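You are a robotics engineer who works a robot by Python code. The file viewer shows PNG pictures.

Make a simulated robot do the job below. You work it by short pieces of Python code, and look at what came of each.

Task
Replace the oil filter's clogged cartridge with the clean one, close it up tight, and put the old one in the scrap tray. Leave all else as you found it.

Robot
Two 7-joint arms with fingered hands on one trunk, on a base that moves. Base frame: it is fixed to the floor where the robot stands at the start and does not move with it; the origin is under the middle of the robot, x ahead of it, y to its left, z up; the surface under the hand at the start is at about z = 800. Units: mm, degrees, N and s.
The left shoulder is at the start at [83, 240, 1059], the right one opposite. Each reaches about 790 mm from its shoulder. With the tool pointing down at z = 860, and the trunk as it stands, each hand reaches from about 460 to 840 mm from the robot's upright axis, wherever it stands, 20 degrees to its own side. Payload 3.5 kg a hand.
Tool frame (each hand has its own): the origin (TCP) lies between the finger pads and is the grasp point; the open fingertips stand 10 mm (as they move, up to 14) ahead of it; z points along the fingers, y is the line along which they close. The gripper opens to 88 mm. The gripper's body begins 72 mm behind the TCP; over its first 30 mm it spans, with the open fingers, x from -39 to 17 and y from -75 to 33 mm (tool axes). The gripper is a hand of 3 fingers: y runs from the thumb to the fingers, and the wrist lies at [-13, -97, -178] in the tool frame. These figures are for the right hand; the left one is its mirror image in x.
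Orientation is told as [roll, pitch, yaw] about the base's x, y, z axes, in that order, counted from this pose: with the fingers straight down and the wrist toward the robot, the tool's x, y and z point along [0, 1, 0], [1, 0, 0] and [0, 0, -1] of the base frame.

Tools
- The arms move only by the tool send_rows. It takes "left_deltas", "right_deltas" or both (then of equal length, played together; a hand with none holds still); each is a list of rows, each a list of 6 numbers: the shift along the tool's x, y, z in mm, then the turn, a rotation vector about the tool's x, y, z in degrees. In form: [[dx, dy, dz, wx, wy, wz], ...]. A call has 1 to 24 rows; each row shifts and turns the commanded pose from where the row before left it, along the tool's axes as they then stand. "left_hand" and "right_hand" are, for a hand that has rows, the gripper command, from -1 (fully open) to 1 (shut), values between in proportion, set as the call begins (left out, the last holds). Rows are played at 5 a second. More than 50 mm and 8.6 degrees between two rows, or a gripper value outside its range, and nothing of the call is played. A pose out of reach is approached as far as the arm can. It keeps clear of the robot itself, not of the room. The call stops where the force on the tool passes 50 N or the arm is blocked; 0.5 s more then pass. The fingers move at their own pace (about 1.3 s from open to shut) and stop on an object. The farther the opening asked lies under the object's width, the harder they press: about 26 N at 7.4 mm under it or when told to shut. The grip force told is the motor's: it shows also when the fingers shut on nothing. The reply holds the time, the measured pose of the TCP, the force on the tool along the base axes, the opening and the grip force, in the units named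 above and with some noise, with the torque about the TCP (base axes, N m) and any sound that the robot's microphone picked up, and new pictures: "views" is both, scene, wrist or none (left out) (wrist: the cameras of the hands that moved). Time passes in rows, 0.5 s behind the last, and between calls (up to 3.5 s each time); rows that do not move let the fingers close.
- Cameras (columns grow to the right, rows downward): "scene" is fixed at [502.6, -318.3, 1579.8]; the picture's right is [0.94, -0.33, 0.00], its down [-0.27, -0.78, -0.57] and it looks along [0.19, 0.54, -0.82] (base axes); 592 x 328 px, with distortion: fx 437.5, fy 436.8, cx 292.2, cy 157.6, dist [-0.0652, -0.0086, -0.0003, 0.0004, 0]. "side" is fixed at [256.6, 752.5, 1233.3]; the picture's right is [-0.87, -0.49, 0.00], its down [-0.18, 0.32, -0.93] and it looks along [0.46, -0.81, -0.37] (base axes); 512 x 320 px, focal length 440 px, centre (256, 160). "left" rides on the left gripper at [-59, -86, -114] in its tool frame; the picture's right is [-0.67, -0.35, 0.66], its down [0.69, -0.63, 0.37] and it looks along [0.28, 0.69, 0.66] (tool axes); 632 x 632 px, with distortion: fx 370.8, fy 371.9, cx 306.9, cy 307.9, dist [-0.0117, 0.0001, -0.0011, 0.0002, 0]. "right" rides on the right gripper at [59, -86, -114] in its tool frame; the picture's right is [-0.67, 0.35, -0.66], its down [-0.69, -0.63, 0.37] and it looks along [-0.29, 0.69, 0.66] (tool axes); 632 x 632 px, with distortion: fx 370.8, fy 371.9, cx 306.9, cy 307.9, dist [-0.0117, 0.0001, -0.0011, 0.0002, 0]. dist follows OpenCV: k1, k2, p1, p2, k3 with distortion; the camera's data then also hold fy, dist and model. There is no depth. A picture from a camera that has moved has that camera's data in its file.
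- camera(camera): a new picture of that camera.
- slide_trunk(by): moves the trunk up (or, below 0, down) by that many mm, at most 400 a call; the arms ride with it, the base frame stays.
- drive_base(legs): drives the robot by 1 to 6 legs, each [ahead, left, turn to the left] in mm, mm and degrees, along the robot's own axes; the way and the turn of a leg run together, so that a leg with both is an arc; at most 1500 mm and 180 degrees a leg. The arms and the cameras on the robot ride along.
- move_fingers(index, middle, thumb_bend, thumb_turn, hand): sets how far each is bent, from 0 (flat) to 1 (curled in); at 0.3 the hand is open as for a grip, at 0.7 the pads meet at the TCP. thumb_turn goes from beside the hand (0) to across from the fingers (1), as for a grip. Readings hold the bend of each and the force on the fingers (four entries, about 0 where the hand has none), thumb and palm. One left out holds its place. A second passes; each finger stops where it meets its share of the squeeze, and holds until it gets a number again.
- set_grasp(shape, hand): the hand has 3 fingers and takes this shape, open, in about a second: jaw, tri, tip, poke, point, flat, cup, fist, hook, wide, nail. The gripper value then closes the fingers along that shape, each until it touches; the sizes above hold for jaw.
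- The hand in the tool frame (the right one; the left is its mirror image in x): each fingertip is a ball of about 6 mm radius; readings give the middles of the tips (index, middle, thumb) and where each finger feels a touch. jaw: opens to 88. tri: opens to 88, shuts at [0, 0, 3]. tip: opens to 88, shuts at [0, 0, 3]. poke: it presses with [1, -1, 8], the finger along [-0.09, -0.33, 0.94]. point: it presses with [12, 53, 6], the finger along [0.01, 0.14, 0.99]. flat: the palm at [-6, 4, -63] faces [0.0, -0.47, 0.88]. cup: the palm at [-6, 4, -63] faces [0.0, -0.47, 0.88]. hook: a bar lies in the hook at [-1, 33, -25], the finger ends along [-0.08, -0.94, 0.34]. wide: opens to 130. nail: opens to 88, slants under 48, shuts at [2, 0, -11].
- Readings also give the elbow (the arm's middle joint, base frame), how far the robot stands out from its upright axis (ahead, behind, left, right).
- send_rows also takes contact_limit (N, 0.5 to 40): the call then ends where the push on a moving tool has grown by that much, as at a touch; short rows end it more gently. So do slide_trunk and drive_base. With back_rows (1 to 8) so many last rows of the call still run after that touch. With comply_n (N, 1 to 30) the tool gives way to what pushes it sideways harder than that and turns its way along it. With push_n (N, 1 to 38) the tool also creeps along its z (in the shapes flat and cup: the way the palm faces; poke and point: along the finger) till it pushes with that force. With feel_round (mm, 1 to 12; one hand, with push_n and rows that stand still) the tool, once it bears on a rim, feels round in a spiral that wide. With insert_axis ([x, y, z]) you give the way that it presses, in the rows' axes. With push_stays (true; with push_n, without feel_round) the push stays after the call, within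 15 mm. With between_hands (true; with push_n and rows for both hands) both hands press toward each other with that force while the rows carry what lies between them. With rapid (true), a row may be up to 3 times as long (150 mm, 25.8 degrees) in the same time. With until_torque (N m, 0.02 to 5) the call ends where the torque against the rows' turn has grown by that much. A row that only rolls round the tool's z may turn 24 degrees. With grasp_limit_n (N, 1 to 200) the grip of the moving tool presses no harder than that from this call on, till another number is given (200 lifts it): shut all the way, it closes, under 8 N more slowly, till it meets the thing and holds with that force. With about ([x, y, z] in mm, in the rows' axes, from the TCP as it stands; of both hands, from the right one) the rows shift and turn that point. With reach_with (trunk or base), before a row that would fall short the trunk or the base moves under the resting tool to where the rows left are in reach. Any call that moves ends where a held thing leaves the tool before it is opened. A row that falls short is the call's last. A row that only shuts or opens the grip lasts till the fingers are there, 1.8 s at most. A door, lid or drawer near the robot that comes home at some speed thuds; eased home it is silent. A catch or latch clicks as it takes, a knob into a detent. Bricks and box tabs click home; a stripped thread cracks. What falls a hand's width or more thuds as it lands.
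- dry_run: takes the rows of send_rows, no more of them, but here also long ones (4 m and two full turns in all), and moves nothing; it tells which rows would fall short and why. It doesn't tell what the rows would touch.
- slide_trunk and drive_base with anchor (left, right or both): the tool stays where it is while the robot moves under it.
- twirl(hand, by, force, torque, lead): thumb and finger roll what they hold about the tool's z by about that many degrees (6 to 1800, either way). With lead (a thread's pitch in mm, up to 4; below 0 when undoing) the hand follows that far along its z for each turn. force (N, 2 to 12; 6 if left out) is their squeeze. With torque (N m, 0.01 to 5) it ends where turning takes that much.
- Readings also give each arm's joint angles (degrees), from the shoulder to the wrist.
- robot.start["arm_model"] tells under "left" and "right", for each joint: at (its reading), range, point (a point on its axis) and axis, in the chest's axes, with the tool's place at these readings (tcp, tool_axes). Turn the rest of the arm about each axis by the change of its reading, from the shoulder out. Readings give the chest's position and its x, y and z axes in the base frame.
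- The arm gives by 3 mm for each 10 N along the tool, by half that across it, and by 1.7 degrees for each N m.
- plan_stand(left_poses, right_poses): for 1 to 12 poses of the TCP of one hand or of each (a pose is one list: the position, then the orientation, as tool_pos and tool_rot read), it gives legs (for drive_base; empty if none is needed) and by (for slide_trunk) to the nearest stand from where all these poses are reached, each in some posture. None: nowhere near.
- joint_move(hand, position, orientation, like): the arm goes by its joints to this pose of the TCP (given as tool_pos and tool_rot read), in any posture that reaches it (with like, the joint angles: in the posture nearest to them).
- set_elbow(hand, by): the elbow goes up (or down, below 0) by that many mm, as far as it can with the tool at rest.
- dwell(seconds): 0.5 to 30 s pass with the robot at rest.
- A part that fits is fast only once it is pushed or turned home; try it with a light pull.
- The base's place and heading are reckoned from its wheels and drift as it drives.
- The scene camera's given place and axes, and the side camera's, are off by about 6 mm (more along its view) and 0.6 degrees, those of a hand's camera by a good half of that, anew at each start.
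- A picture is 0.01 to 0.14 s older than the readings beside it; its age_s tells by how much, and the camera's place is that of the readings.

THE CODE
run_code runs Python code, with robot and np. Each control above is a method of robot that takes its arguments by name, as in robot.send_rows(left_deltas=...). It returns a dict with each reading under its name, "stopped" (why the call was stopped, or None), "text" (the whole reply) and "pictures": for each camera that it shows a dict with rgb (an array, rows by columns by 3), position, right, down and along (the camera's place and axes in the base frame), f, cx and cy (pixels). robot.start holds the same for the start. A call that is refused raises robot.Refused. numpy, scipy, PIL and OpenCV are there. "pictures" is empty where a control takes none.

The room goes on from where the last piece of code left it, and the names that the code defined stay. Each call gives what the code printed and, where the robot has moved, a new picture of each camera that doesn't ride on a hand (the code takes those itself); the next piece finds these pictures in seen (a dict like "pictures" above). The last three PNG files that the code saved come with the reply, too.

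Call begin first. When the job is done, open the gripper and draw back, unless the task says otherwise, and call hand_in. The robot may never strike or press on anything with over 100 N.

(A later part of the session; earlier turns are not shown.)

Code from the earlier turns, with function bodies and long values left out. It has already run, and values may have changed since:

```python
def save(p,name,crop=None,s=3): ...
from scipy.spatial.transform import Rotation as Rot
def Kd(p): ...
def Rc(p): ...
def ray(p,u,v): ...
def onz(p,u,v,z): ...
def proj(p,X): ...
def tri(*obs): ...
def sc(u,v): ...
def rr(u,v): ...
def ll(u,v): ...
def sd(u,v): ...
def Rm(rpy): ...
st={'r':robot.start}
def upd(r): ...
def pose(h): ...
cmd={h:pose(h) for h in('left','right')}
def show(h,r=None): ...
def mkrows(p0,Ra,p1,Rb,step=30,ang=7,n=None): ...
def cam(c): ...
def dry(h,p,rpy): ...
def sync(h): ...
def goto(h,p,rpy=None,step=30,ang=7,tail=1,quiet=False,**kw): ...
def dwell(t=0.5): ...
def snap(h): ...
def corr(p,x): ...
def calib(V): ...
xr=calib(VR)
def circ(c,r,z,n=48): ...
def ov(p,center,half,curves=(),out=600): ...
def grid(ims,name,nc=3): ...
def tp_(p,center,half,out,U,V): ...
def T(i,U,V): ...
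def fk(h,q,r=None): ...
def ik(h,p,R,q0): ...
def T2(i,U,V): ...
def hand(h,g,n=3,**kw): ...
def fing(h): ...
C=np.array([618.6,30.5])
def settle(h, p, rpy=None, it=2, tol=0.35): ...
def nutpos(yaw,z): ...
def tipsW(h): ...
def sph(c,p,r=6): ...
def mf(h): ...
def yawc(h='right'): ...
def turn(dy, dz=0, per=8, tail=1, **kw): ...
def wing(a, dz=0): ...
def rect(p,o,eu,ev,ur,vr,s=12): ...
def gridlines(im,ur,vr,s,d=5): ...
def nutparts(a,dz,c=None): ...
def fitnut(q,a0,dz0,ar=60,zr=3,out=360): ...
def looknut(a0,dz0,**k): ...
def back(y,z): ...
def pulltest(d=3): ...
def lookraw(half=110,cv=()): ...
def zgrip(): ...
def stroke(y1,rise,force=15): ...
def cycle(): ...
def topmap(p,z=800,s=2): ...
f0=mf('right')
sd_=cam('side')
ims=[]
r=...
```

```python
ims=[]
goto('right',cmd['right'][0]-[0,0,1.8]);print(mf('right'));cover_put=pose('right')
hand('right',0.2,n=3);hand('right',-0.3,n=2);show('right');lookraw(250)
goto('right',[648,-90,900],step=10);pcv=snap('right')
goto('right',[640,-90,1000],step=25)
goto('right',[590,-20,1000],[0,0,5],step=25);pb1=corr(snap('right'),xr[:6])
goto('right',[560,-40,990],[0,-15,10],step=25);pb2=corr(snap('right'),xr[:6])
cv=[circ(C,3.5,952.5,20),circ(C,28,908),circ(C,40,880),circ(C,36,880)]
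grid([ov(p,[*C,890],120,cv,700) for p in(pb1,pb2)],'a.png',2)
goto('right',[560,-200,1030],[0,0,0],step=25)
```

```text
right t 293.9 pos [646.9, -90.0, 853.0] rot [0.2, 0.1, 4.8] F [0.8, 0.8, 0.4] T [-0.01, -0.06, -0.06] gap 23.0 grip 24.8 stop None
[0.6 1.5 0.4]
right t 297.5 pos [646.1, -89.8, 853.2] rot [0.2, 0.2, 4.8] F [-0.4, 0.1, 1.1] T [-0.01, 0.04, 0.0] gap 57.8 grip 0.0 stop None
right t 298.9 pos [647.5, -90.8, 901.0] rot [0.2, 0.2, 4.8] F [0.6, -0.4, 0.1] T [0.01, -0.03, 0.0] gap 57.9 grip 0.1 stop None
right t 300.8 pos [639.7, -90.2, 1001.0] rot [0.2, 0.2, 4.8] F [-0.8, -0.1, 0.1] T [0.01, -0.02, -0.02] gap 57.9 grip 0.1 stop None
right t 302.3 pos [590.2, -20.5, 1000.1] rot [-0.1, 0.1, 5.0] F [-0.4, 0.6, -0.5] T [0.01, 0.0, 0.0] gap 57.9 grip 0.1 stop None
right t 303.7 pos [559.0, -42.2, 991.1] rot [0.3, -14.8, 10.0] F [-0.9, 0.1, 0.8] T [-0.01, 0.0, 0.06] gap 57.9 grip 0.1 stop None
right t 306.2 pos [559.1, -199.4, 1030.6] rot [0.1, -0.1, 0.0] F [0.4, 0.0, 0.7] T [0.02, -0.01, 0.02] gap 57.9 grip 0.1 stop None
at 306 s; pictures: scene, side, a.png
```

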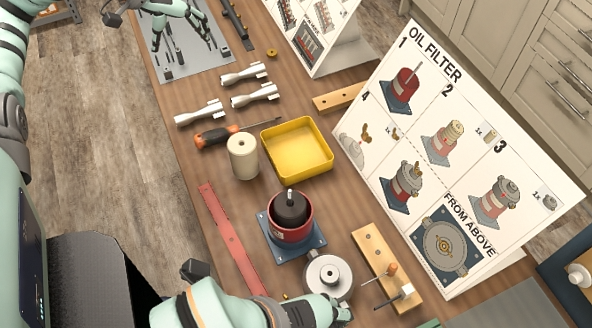

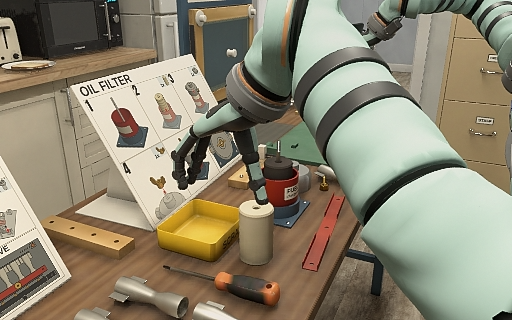

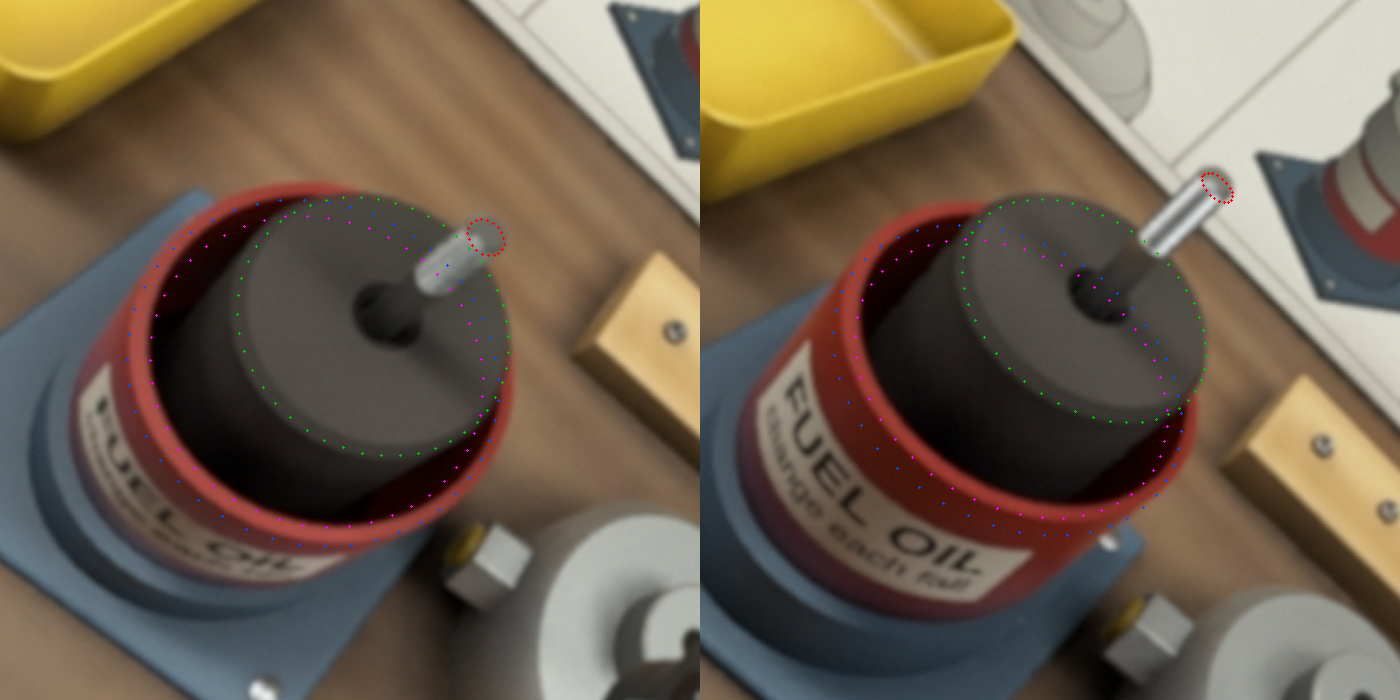

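```python
dwell();sync('left')
for p,o in[([*C,1010],[0,0,-10]),([*C,900],[0,0,-10]),([*C,1060],[0,0,-10]),([690,195,890],[0,0,-10]),([578,193,885],[0,0,-10])]: dry('left',p,o)
views=[]
for p,o in [([560,260,1010],[0,0,-10]),([578,193,970],[0,0,-10]),([590,170,990],[0,0,-60]),([600,60,1010],[0,0,-60]),([*C,1000],[0,0,-10]),([600,20,1010],[0,0,30])]:
    r=goto('left',p,o,quiet=True); snap('left'); show('left'); print(st['r']['left_joint angles'],st['r']['left_elbow'])
    if r['stopped']: break
VL=list(views)
grid([p['rgb'] for p in VL],'a.png',3)
```

```text
every row is in reach
left fingertips at the last pose, as now bent (base frame): [[664.0, 16.0, 1009.0], [667.0, 30.0, 1008.0], [567.0, 38.0, 1010.0]]
every row is in reach
left fingertips at the last pose, as now bent (base frame): [[664.0, 16.0, 899.0], [667.0, 30.0, 898.0], [567.0, 39.0, 900.0]]
every row is in reach
left fingertips at the last pose, as now bent (base frame): [[664.0, 16.0, 1059.0], [667.0, 29.0, 1058.0], [567.0, 38.0, 1060.0]]
every row is in reach
left fingertips at the last pose, as now bent (base frame): [[735.0, 181.0, 890.0], [739.0, 194.0, 889.0], [639.0, 203.0, 891.0]]
every row is in reach
left fingertips at the last pose, as now bent (base frame): [[624.0, 179.0, 885.0], [627.0, 192.0, 884.0], [527.0, 201.0, 886.0]]
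left t 309.4 pos [557.8, 257.5, 1012.9] rot [-0.1, 0.1, -10.0] F [-0.2, 0.8, 0.2] T [0.02, 0.01, -0.02] gap 87.9 grip 0.0 stop None
[3.5, 127.3, 24.5, 127.5, 112.6, -56.6, 64.5] [246.2, 472.9, 1244.9]
left t 311.2 pos [575.4, 190.1, 973.0] rot [0.0, 0.1, -10.0] F [0.7, 0.8, -0.7] T [0.0, 0.02, 0.01] gap 87.9 grip 0.1 stop None
[-17.4, 141.4, 40.1, 126.3, 99.3, -48.1, 82.0] [304.2, 417.4, 1270.7]
left t 313.6 pos [588.8, 167.8, 992.0] rot [0.3, -0.1, -60.2] F [-0.9, -0.2, -0.5] T [-0.03, -0.01, 0.01] gap 87.9 grip 0.0 stop None
[-43.5, 135.9, 65.6, 108.0, 142.5, -49.2, -7.3] [331.8, 446.0, 1219.4]
left t 315.2 pos [597.0, 89.0, 1006.9] rot [0.0, 0.3, -60.2] F [0.2, -0.7, 0.3] T [0.02, 0.01, -0.02] gap 87.9 grip 0.2 stop None
[-57.0, 146.5, 88.0, 103.7, 130.2, -56.9, 13.1] [383.6, 408.2, 1198.9]
left t 316.3 pos [598.1, 87.3, 1005.8] rot [-0.1, -0.1, -53.6] F [-0.2, 0.0, 0.5] T [0.0, 0.01, -0.01] gap 87.9 grip 0.1 stop None
[-53.9, 146.4, 84.6, 105.7, 125.0, -54.3, 22.6] [381.3, 408.0, 1204.7]
left t 318.3 pos [583.1, 92.4, 1012.1] rot [-0.3, -0.3, -23.3] F [0.3, 0.2, 0.3] T [-0.01, 0.04, 0.01] gap 87.9 grip 0.0 stop None
[-55.8, 146.4, 92.8, 115.9, 105.2, -72.9, 78.0] [380.6, 407.9, 1206.7]
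at 318 s; pictures: scene, side, a.png
```

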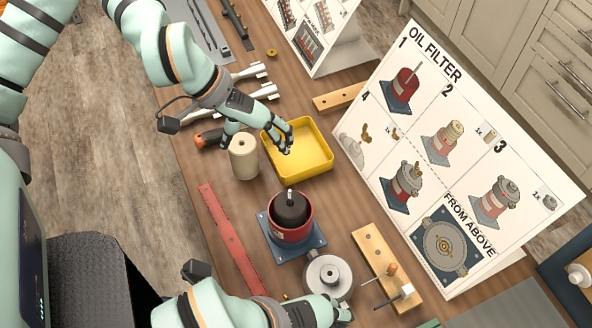

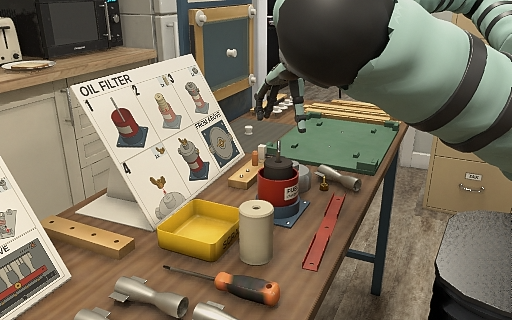

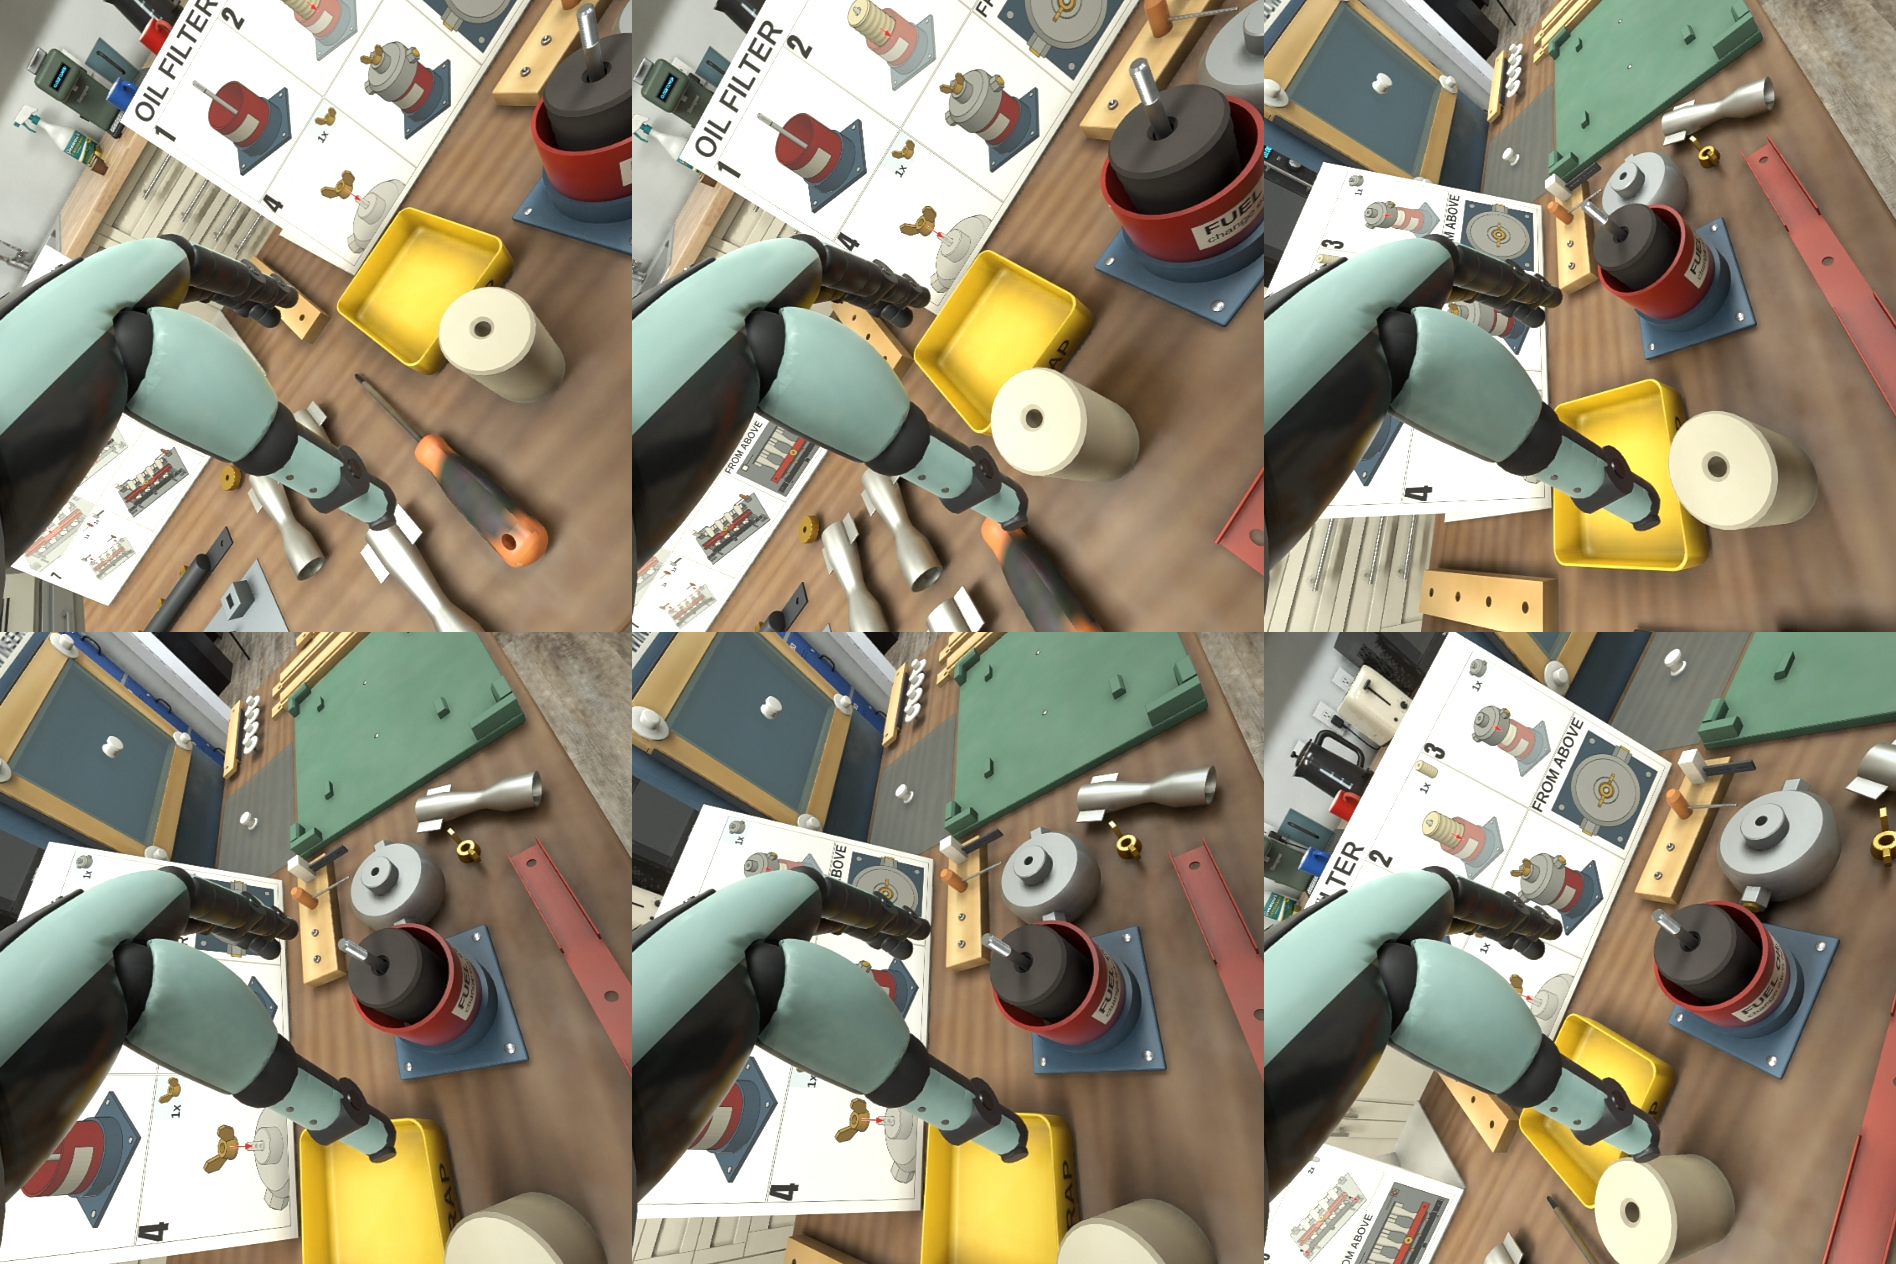

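```python
print(st['r']['text'][:300])
dwell();sync('left')
def goto(h,p,rpy=None,step=30,ang=7,tail=1,quiet=False,**kw):
    p0,Ra=cmd[h]; Rb=Ra if rpy is None else Rm(rpy)
    rows=mkrows(p0,Ra,p,Rb,step,ang)+[[0]*6]*tail
    while rows:
        r=upd(robot.send_rows(**{h+'_deltas':rows[:24]},**kw)); rows=rows[24:]
        if r['stopped']: break
    if r['stopped']: sync(h)
    else:
        cmd[h]=(np.array(p,float),Rb)
        a,R=pose(h)
        if np.linalg.norm(a-p)>9 or Rot.from_matrix(R.T@Rb).magnitude()>0.07:
            print(r['text']);sync(h);raise RuntimeError('fell short')
    if not quiet: show(h)
    return r
goto('left',[570,230,1100],[0,0,-15],step=20)
goto('left',[570,260,1150],[0,0,-10],step=20)
print(st['r']['left_joint angles'])
for q0 in([130,70,-90,118,110,-90,96.],[110,60,-70,118,100,-100,96.]):
    q,e=ik('left',np.array([570,260,1150.]),Rm([0,0,-10]),np.array(q0));print(q,e,fk('left',q)[2][3])
```

```text
time_s: 318.3
left_tool_pos: [583.1, 92.4, 1012.1]
left_tool_rot: [-0.3, -0.3, -23.3]
left_ft_force: [0.3, 0.2, 0.3]
left_mean force: [0.27, 0.22, 0.06]
left_wrist_torque: [-0.01, 0.04, 0.01]
left_finger_gap: 87.9
left_grip_force: 0.0
left_shape: jaw
left_bend: [0.3, 0.3, 0.3, 0.97]
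left_finger forc
left t 321.1 pos [571.3, 231.7, 1101.6] rot [0.4, -0.1, -15.3] F [0.3, 0.5, 0.4] T [-0.03, -0.01, -0.01] gap 87.9 grip 0.1 stop None
left t 322.3 pos [569.7, 260.5, 1152.1] rot [0.3, -0.1, -10.3] F [0.0, -0.5, 0.2] T [0.01, 0.0, -0.03] gap 87.9 grip 0.0 stop None
[-34.6, 125.7, 86.9, 104.7, 133.1, -95.6, 65.9]
[135.6  95.5 -82.7 113.9 131.7 -96.9  69.6] 0.0019490348977820365 [ 296.7  484.6 1218.4]
[ 115.9   93.6  -59.   113.4  132.7 -104.9   74.3] 0.0020589804519103067 [ 315.3  487.4 1196.6]
at 322 s; pictures: scene, side
```

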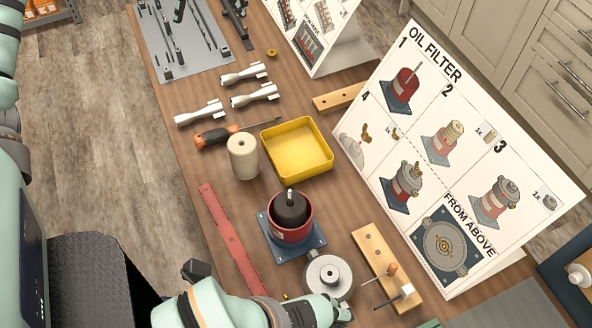

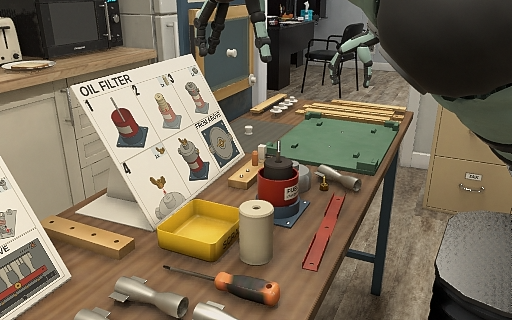

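```python
qa=np.array(st['r']['left_joint angles']);qb=np.array([135.6,95.5,-82.7,113.9,131.7,-96.9,69.6])
for t in np.linspace(0,1,7):
    a,_,pts=fk('left',qa+(qb-qa)*t);print(a.round(),pts[3].round())
try:
    r=upd(robot.joint_move(hand='left',position=[570,260,1150],orientation=[0,0,-10],like=qb.tolist()));show('left');print(r['left_joint angles'],r['left_elbow'])
except robot.Refused as e: print('refused',e)
dwell();sync('left')
```

```text
[ 567.  257. 1154.] [ 283.  471. 1221.]
[ 558.  311. 1169.] [ 246.  485. 1222.]
[ 552.  350. 1168.] [ 226.  501. 1203.]
[ 556.  358. 1155.] [ 231.  513. 1180.]
[ 567.  334. 1144.] [ 256.  514. 1170.]
[ 574.  294. 1142.] [ 284.  504. 1183.]
[ 570.  260. 1150.] [ 297.  484. 1219.]
left t 326.8 pos [569.8, 259.8, 1150.9] rot [0.3, 0.0, -9.9] F [-0.2, 0.0, 0.3] T [0.0, 0.02, 0.03] gap 87.9 grip 0.1 stop None
[-64.5, 126.7, 114.9, 107.0, 126.5, -99.8, 70.0] [294.7, 480.7, 1210.9]
at 327 s; pictures: scene, side
```

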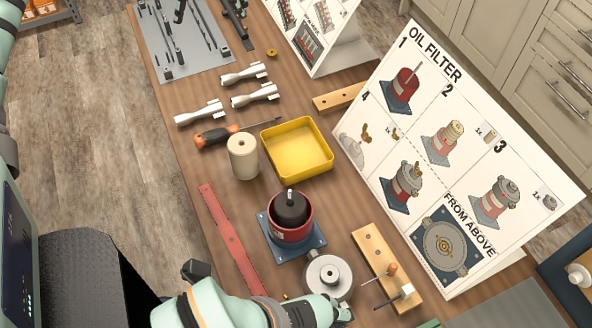

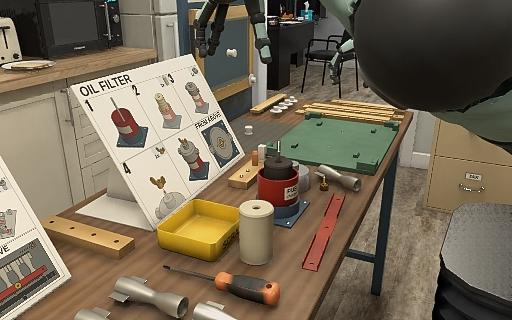

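```python
print(r['text'][:200]); 
tgt=np.array([630,150,1130.])
qb,e=ik('left',tgt,Rm([0,0,-10]),np.array([120,55,-80,100,110,-95,90.]));print(qb,e,fk('left',qb)[2][3])
qa=np.array(st['r']['left_joint angles'])
for t in np.linspace(0,1,7):
    a,_,pts=fk('left',qa+(qb-qa)*t);print(a.round(),pts[3].round())
try:
    r=upd(robot.joint_move(hand='left',position=tgt.tolist(),orientation=[0,0,-10],like=qb.tolist()));show('left');print(r['left_joint angles'],r['left_elbow'])
except robot.Refused as e: print('refused',e)
dwell();sync('left')
```

```text
time_s: 326.8
left_tool_pos: [569.8, 259.8, 1150.9]
left_tool_rot: [0.3, 0.0, -9.9]
left_ft_force: [-0.2, 0.0, 0.3]
left_wrist_torque: [0.0, 0.02, 0.03]
left_finger_gap: 87.9
left_grip_force: 0.1
left
[120.9  71.9 -74.3 106.  118.  -94.5  82.4] 0.0007979443909259372 [ 392.6  417.9 1238.4]
[ 566.  258. 1153.] [ 294.  479. 1213.]
[ 559.  335. 1177.] [ 242.  496. 1224.]
[ 555.  395. 1170.] [ 215.  518. 1192.]
[ 576.  397. 1137.] [ 236.  529. 1147.]
[ 613.  329. 1113.] [ 297.  517. 1128.]
[ 633.  227. 1113.] [ 364.  477. 1160.]
[ 630.  150. 1130.] [ 393.  418. 1238.]
left t 331.8 pos [630.0, 149.8, 1129.3] rot [0.0, 0.3, -10.0] F [-0.3, -0.8, -0.4] T [-0.02, 0.03, -0.02] gap 87.9 grip 0.0 stop None
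[100.5, 63.4, -44.4, 105.9, 119.0, -119.2, 93.1] [434.0, 412.3, 1169.0]
at 332 s; pictures: scene, side
```

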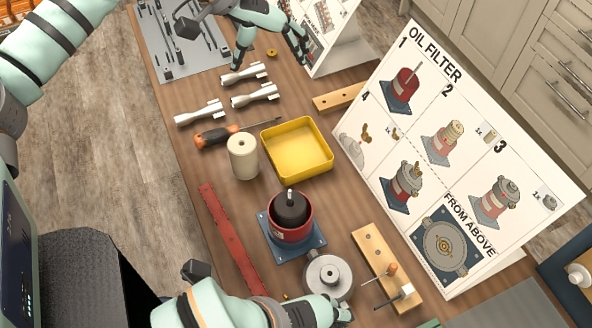

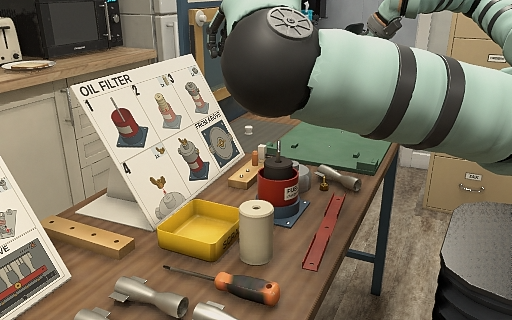

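```python
views=[]
for p,o in [([*C,1010],[0,0,-10]),([600,30,1000],[0,0,25]),([*C,985],[0,0,-50])]:
    r=goto('left',p,o,quiet=True); snap('left'); show('left'); print(st['r']['left_joint angles'],st['r']['left_elbow'])
VL=VL[:4]+VL[5:]+views
xl=calib(VL)
QL=[corr(p,xl[:6]+xl[6+6*k:12+6*k]) for k,p in enumerate(VL)]
cv=[circ(C,3.5,952.5,20),circ(C,28,909),circ(C,40,886)]
grid([ov(p,[*C,920],80,cv,450) for p in QL],'a.png',4)
K=np.array([577,193.5])
grid([ov(p,[*K,880],90,[circ(K,28,896),circ(K,28,801),circ(K,6,896,20)],450) for p in[QL[i] for i in(0,1,2,4)]],'b.png',4)
```

```text
left t 335.0 pos [620.0, 31.5, 1009.5] rot [0.1, -0.2, -10.1] F [0.1, 0.3, -0.5] T [0.0, 0.02, -0.01] gap 87.9 grip 0.1 stop None
[98.4, 46.1, -56.3, 111.6, 101.4, -115.3, 110.5] [485.4, 336.7, 1116.0]
left t 337.0 pos [601.7, 31.5, 1000.6] rot [-0.1, -0.1, 25.2] F [0.2, 0.8, -0.1] T [-0.01, 0.0, -0.05] gap 87.9 grip 0.0 stop None
[116.6, 42.1, -78.1, 108.8, 119.4, -126.9, 159.0] [480.3, 287.7, 1195.4]
left t 340.1 pos [619.2, 31.4, 985.2] rot [0.3, 0.2, -50.1] F [0.5, -0.1, -0.5] T [-0.01, 0.05, -0.01] gap 87.9 grip 0.0 stop None
[81.6, 44.7, -40.8, 108.2, 101.5, -98.8, 53.5] [472.1, 356.3, 1043.2]
3711 2.5052412637549737 0.4931876646807989 [-1.69, 2.07, 0.78, 0.44, 0.35, -0.3] [0.27, 0.27, 2.49, 0.05, 0.05, 0.07]
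at 340 s; pictures: scene, side, a.png, b.png
```

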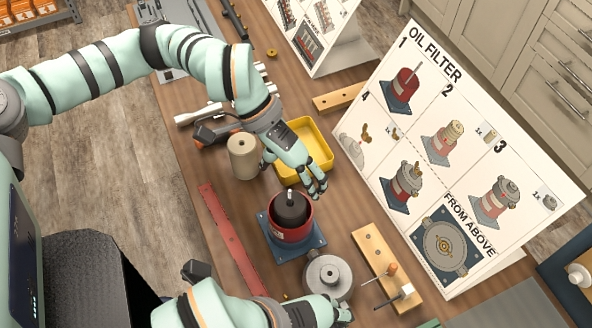

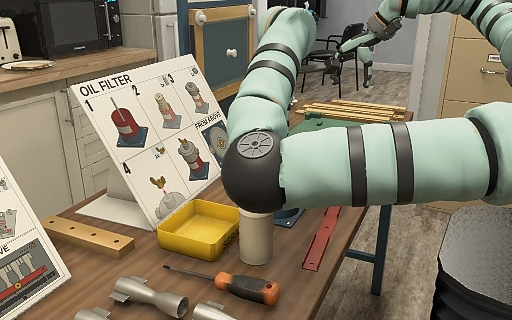

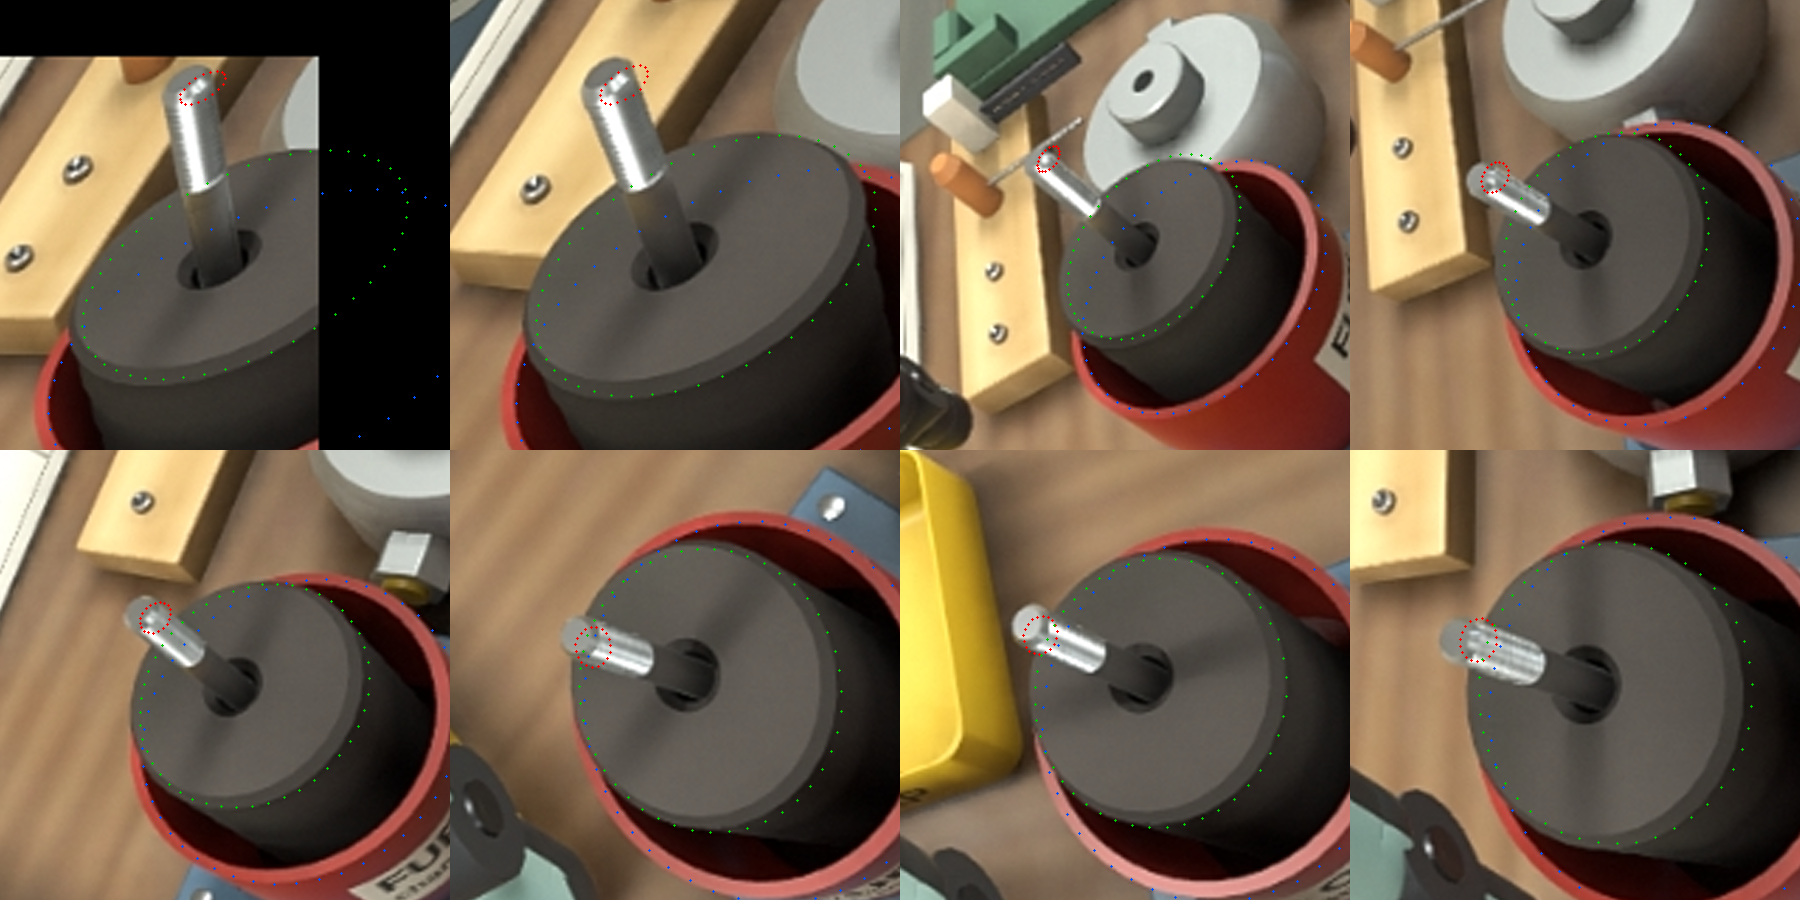

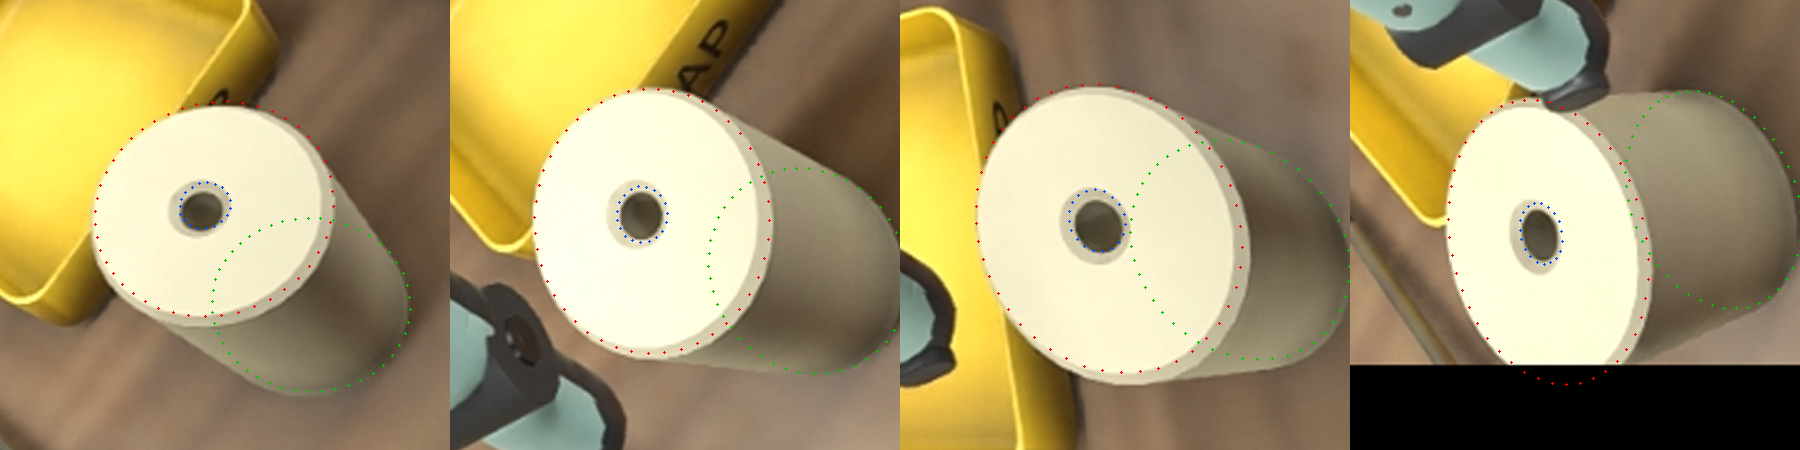

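```python
def TL(i,U,V): return tp_(QL[i],[*C,920],80,450,U,V)
print('tip',tri(TL(0,189,79),TL(1,606,73),TL(2,1042,156),TL(3,1481,176),TL(4,140,607),TL(5,577,634),TL(6,1028,622),TL(7,1456,639)))
print('old hole',tri(TL(0,219,260),TL(1,675,258),TL(2,1136,245),TL(3,1585,239),TL(4,232,687),TL(5,688,676),TL(6,1140,677),TL(7,1586,685)))
def TK(i,U,V): return tp_(QL[i],[*K,880],90,450,U,V)
print('clean',tri(TK(0,199,209),TK(1,636,213),TK(2,1095,225),TK(4,1536,238)))
p=QL[-1];a,R=pose('left')
hand('left',0.3,n=6);fing('left');p=corr(snap('left'),xl[:6]);a,R=pose('left')
grid([ov(p,a,110,[sph(c,p) for c in tipsW('left')],900)],'a.png',1)
hand('left',-1,n=6)
```

```text
tip (array([620.5,  30.7, 955.1]), [0.3, 0.3, 1.6, 0.2, 0.8, 0.6, 0.4, 0.6])
old hole (array([620.6,  31. , 911.5]), [0.4, 0.2, 0.3, 0.4, 0.3, 0.5, 0.4, 0.2])
clean (array([577.3, 194.7, 896.6]), [0.4, 0.7, 0.1, 0.3])
   gap 29.1 tips [[-5.4, 21.2, 4.2], [8.8, 21.1, 3.2], [0.1, -22.4, 2.2]] ff [0.0, 0.1, 0.0, 0.0, 0.1, 0.0] bend [0.56, 0.56, 0.57, 1.0]
at 349 s; pictures: scene, side, a.png
```

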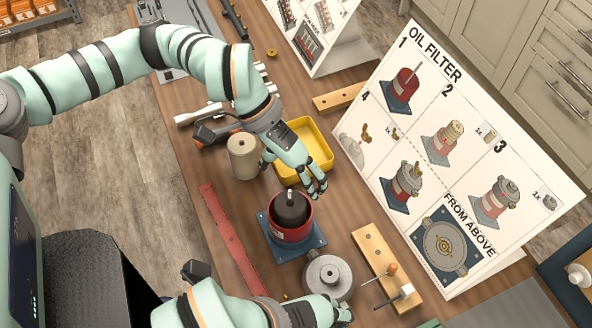

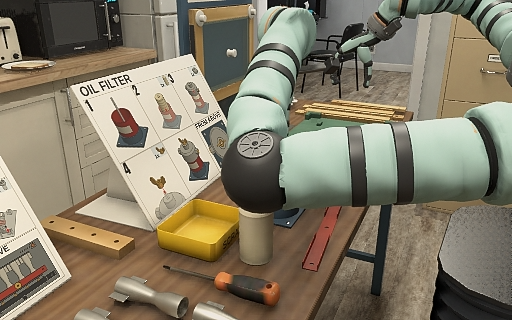

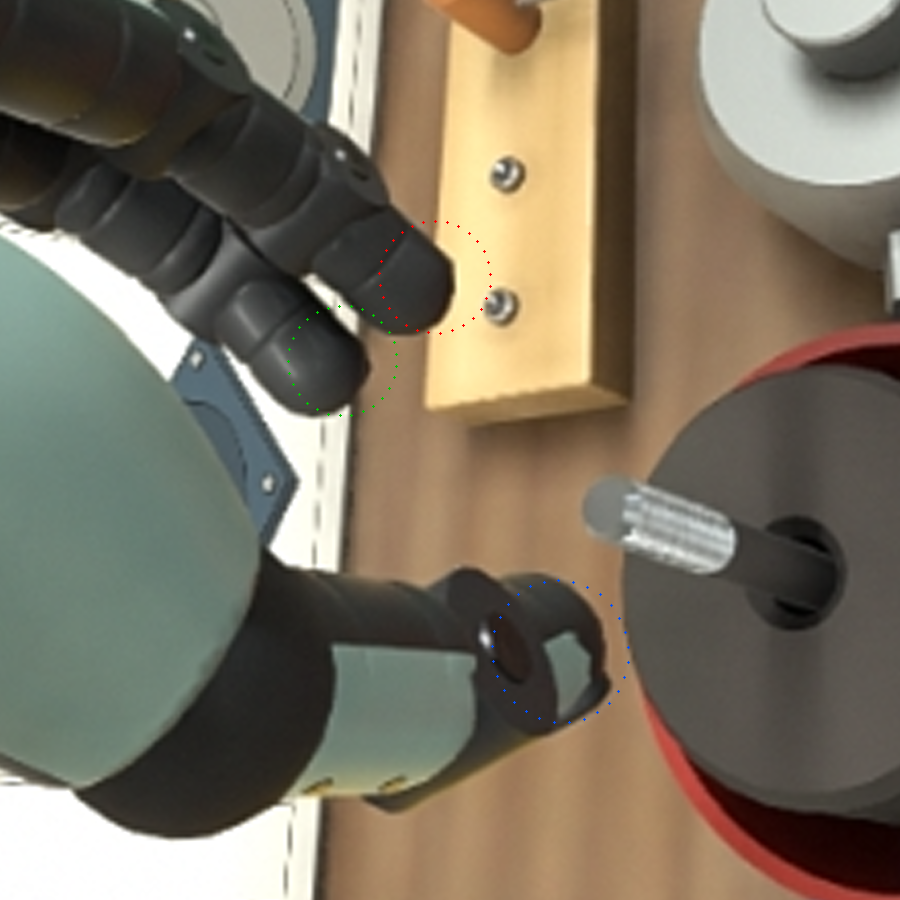

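```python
xl[2]=3.9
CL=np.array([620.5,30.8]);K=np.array([577.3,194.7]);GL=np.array([1.0,0.3,0])
def lpos(c,yaw,z): return np.array([*c,z])-Rm([0,0,yaw])@GL
def lookL(half=170,cv=(),out=600):
    p=cam('left');p['tp']=pose('left');q=corr(p,xl[:6]);a,R=pose('left');ims.append(ov(q,a,half,cv,out));return q
ims=[]
goto('left',lpos(CL,-15,985),[0,0,-15]);settle('left',lpos(CL,-15,985),[0,0,-15],it=1)
r=goto('left',lpos(CL,-15,900),step=6,contact_limit=4)
if not r['stopped']:
    settle('left',lpos(CL,-15,900),[0,0,-15],tol=0.8);print(st['r']['left_elbow'])
    lookL(cv=[circ(CL,28,908.5)]);f0=mf('left')
    hand('left',1,n=7,grasp_limit_n=18);print(f0,mf('left'));show('left');fing('left');print(st['r'].get('left_touch'));lookL()
grid(ims,'a.png',2)
```

```text
left t 352.8 pos [621.0, 31.1, 985.1] rot [0.2, -0.3, -14.9] F [0.6, 0.2, -0.7] T [-0.01, 0.01, 0.01] gap 82.2 grip 0.0 stop None
left t 354.0 pos [619.3, 31.8, 983.7] rot [0.2, 0.3, -15.1] F [0.1, -0.7, 0.2] T [-0.02, 0.0, 0.03] gap 82.2 grip 0.1 stop None
left t 357.9 pos [620.7, 30.9, 899.6] rot [0.2, 0.3, -15.1] F [-0.1, -0.1, -0.5] T [0.0, 0.0, 0.0] gap 82.2 grip 0.0 stop None
left t 360.4 pos [620.9, 30.1, 898.3] rot [0.2, -0.1, -15.1] F [0.0, -0.4, -0.6] T [0.0, -0.01, -0.04] gap 82.2 grip 0.1 stop None
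[474.7, 343.2, 1025.7]
[ 0.2 -0.2 -0.1] [-3.2  0.7 -0.3]
left t 365.1 pos [619.6, 29.9, 898.0] rot [0.2, 0.0, -15.2] F [-3.5, -0.5, -0.4] T [-0.01, 0.03, 0.04] gap 53.5 grip 17.7 stop None
   gap 53.5 tips [[-5.3, 32.6, 5.4], [8.9, 31.0, 2.6], [-0.1, -31.5, 1.6]] ff [3.8, 9.9, 0.0, 0.0, 16.6, 0.0] bend [0.43, 0.47, 0.52, 1.0]
[[-3.1, 29.0, 5.1], [9.9, 27.8, 2.5], [-0.1, -26.6, 1.5]]
at 365 s; pictures: scene, side, a.png
```

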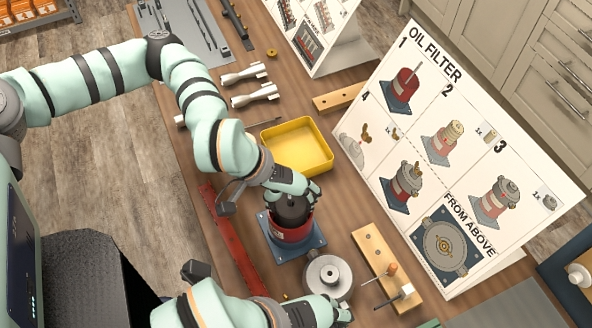

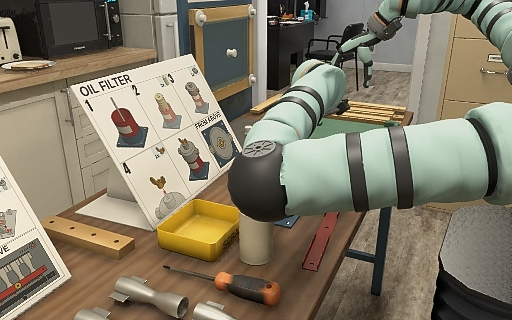

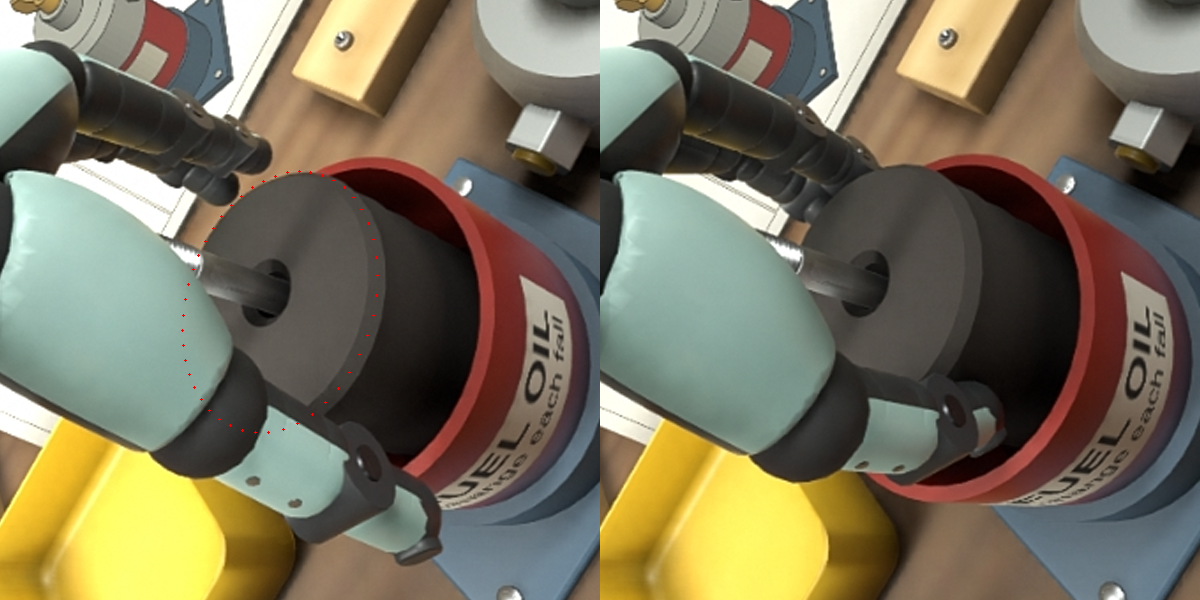

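```python
ims=[]
x0=cmd['left'][0].copy();x0[:2]+=[-1,0]
for z in(915,970,1060):
    r=goto('left',[x0[0],x0[1],z],step=5,contact_limit=10);print(mf('left'));fing('left');qq=lookL(220)
    if r['stopped']: break
grid(ims,'a.png',3)
```

```text
left t 366.4 pos [619.9, 29.5, 913.4] rot [0.3, -0.1, -15.1] F [-2.1, 0.6, -2.7] T [0.01, -0.01, -0.01] gap 52.5 grip 17.6 stop None
[-2.5  0.2 -2.2]
   gap 52.5 tips [[-5.3, 32.6, 5.4], [8.8, 32.5, 3.6], [1.1, -31.6, 2.4]] ff [3.3, 9.9, 0.0, 0.0, 15.4, 0.0] bend [0.43, 0.46, 0.52, 1.0]
left t 369.6 pos [617.5, 28.9, 968.0] rot [0.2, 0.1, -15.2] F [-1.2, -0.6, -0.9] T [0.06, -0.02, -0.01] gap 52.6 grip 18.3 stop None
[-0.1  0.6 -0.8]
   gap 52.6 tips [[-4.9, 33.7, 5.8], [8.8, 32.5, 3.6], [0.5, -30.5, 2.1]] ff [3.6, 10.5, 0.0, 0.0, 14.3, 0.0] bend [0.43, 0.47, 0.52, 1.0]
left t 374.4 pos [619.1, 29.0, 1058.1] rot [0.2, 0.1, -15.2] F [0.2, -0.2, -1.4] T [0.01, 0.0, -0.02] gap 52.6 grip 17.5 stop None
[ 0.2  0.2 -1. ]
   gap 52.6 tips [[-4.9, 33.7, 5.8], [8.8, 32.5, 3.6], [0.5, -30.5, 2.1]] ff [3.6, 10.6, 0.0, 0.0, 14.1, 0.1] bend [0.43, 0.47, 0.52, 1.0]
at 375 s; pictures: scene, side, a.png
```

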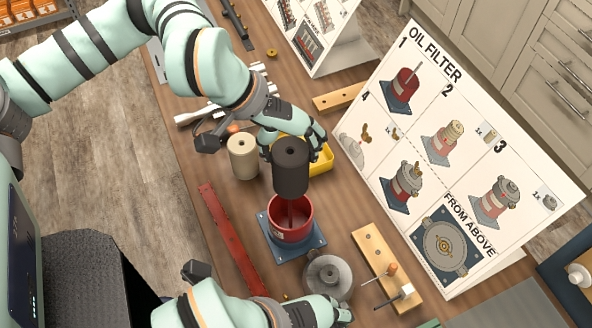

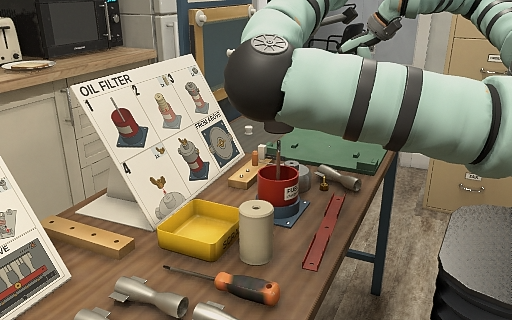

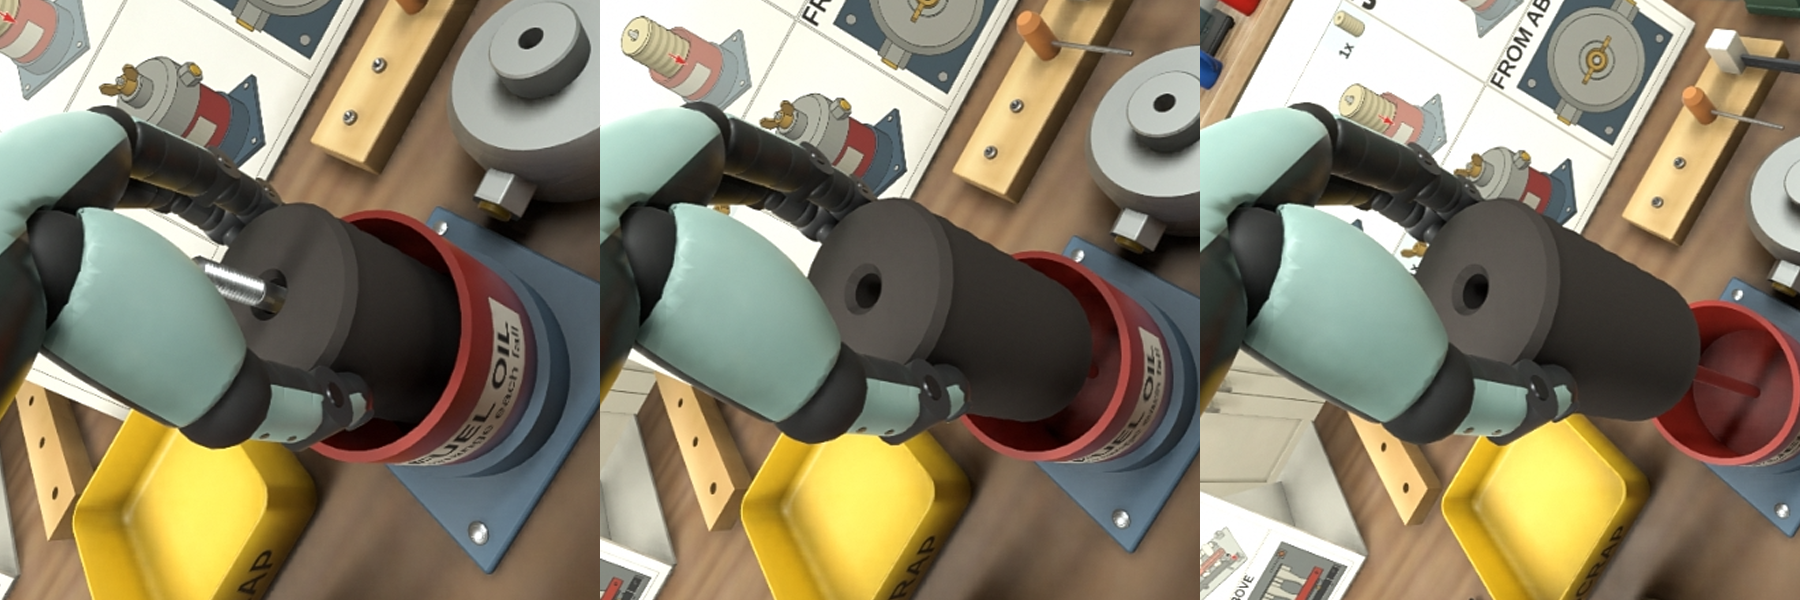

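```python
ims=[]
goto('left',[690,192,1050],[0,0,-15],step=15)
r=goto('left',[690,192,905],step=12,contact_limit=5);lookL(220);print(st['r']['left_elbow'])
if not r['stopped']:
    r=goto('left',[690,192,875],step=2,contact_limit=3);print(mf('left'));lookL(220)
grid(ims,'a.png',2)
```

```text
left t 378.5 pos [691.0, 190.9, 1048.2] rot [0.2, 0.1, -15.2] F [0.5, -0.1, -0.8] T [-0.02, 0.04, -0.02] gap 52.6 grip 17.4 stop None
left t 384.7 pos [690.8, 191.9, 902.3] rot [0.1, 0.1, -15.2] F [1.0, 0.7, -2.0] T [0.0, -0.04, -0.04] gap 52.6 grip 17.8 stop None
[418.3, 435.8, 1007.2]
left t 387.2 pos [688.6, 190.4, 888.1] rot [0.2, 0.1, -15.2] F [0.5, 0.1, 0.3] T [-0.01, -0.03, -0.04] gap 52.5 grip 18.0 stop stopped in row 10 (left hand): the force on the tool changed by as much as was asked; the commanded pose now lies on the row's line, as far along as the tool got
[ 0.2 -0.5 -0.5]
at 388 s; pictures: scene, side, a.png
```

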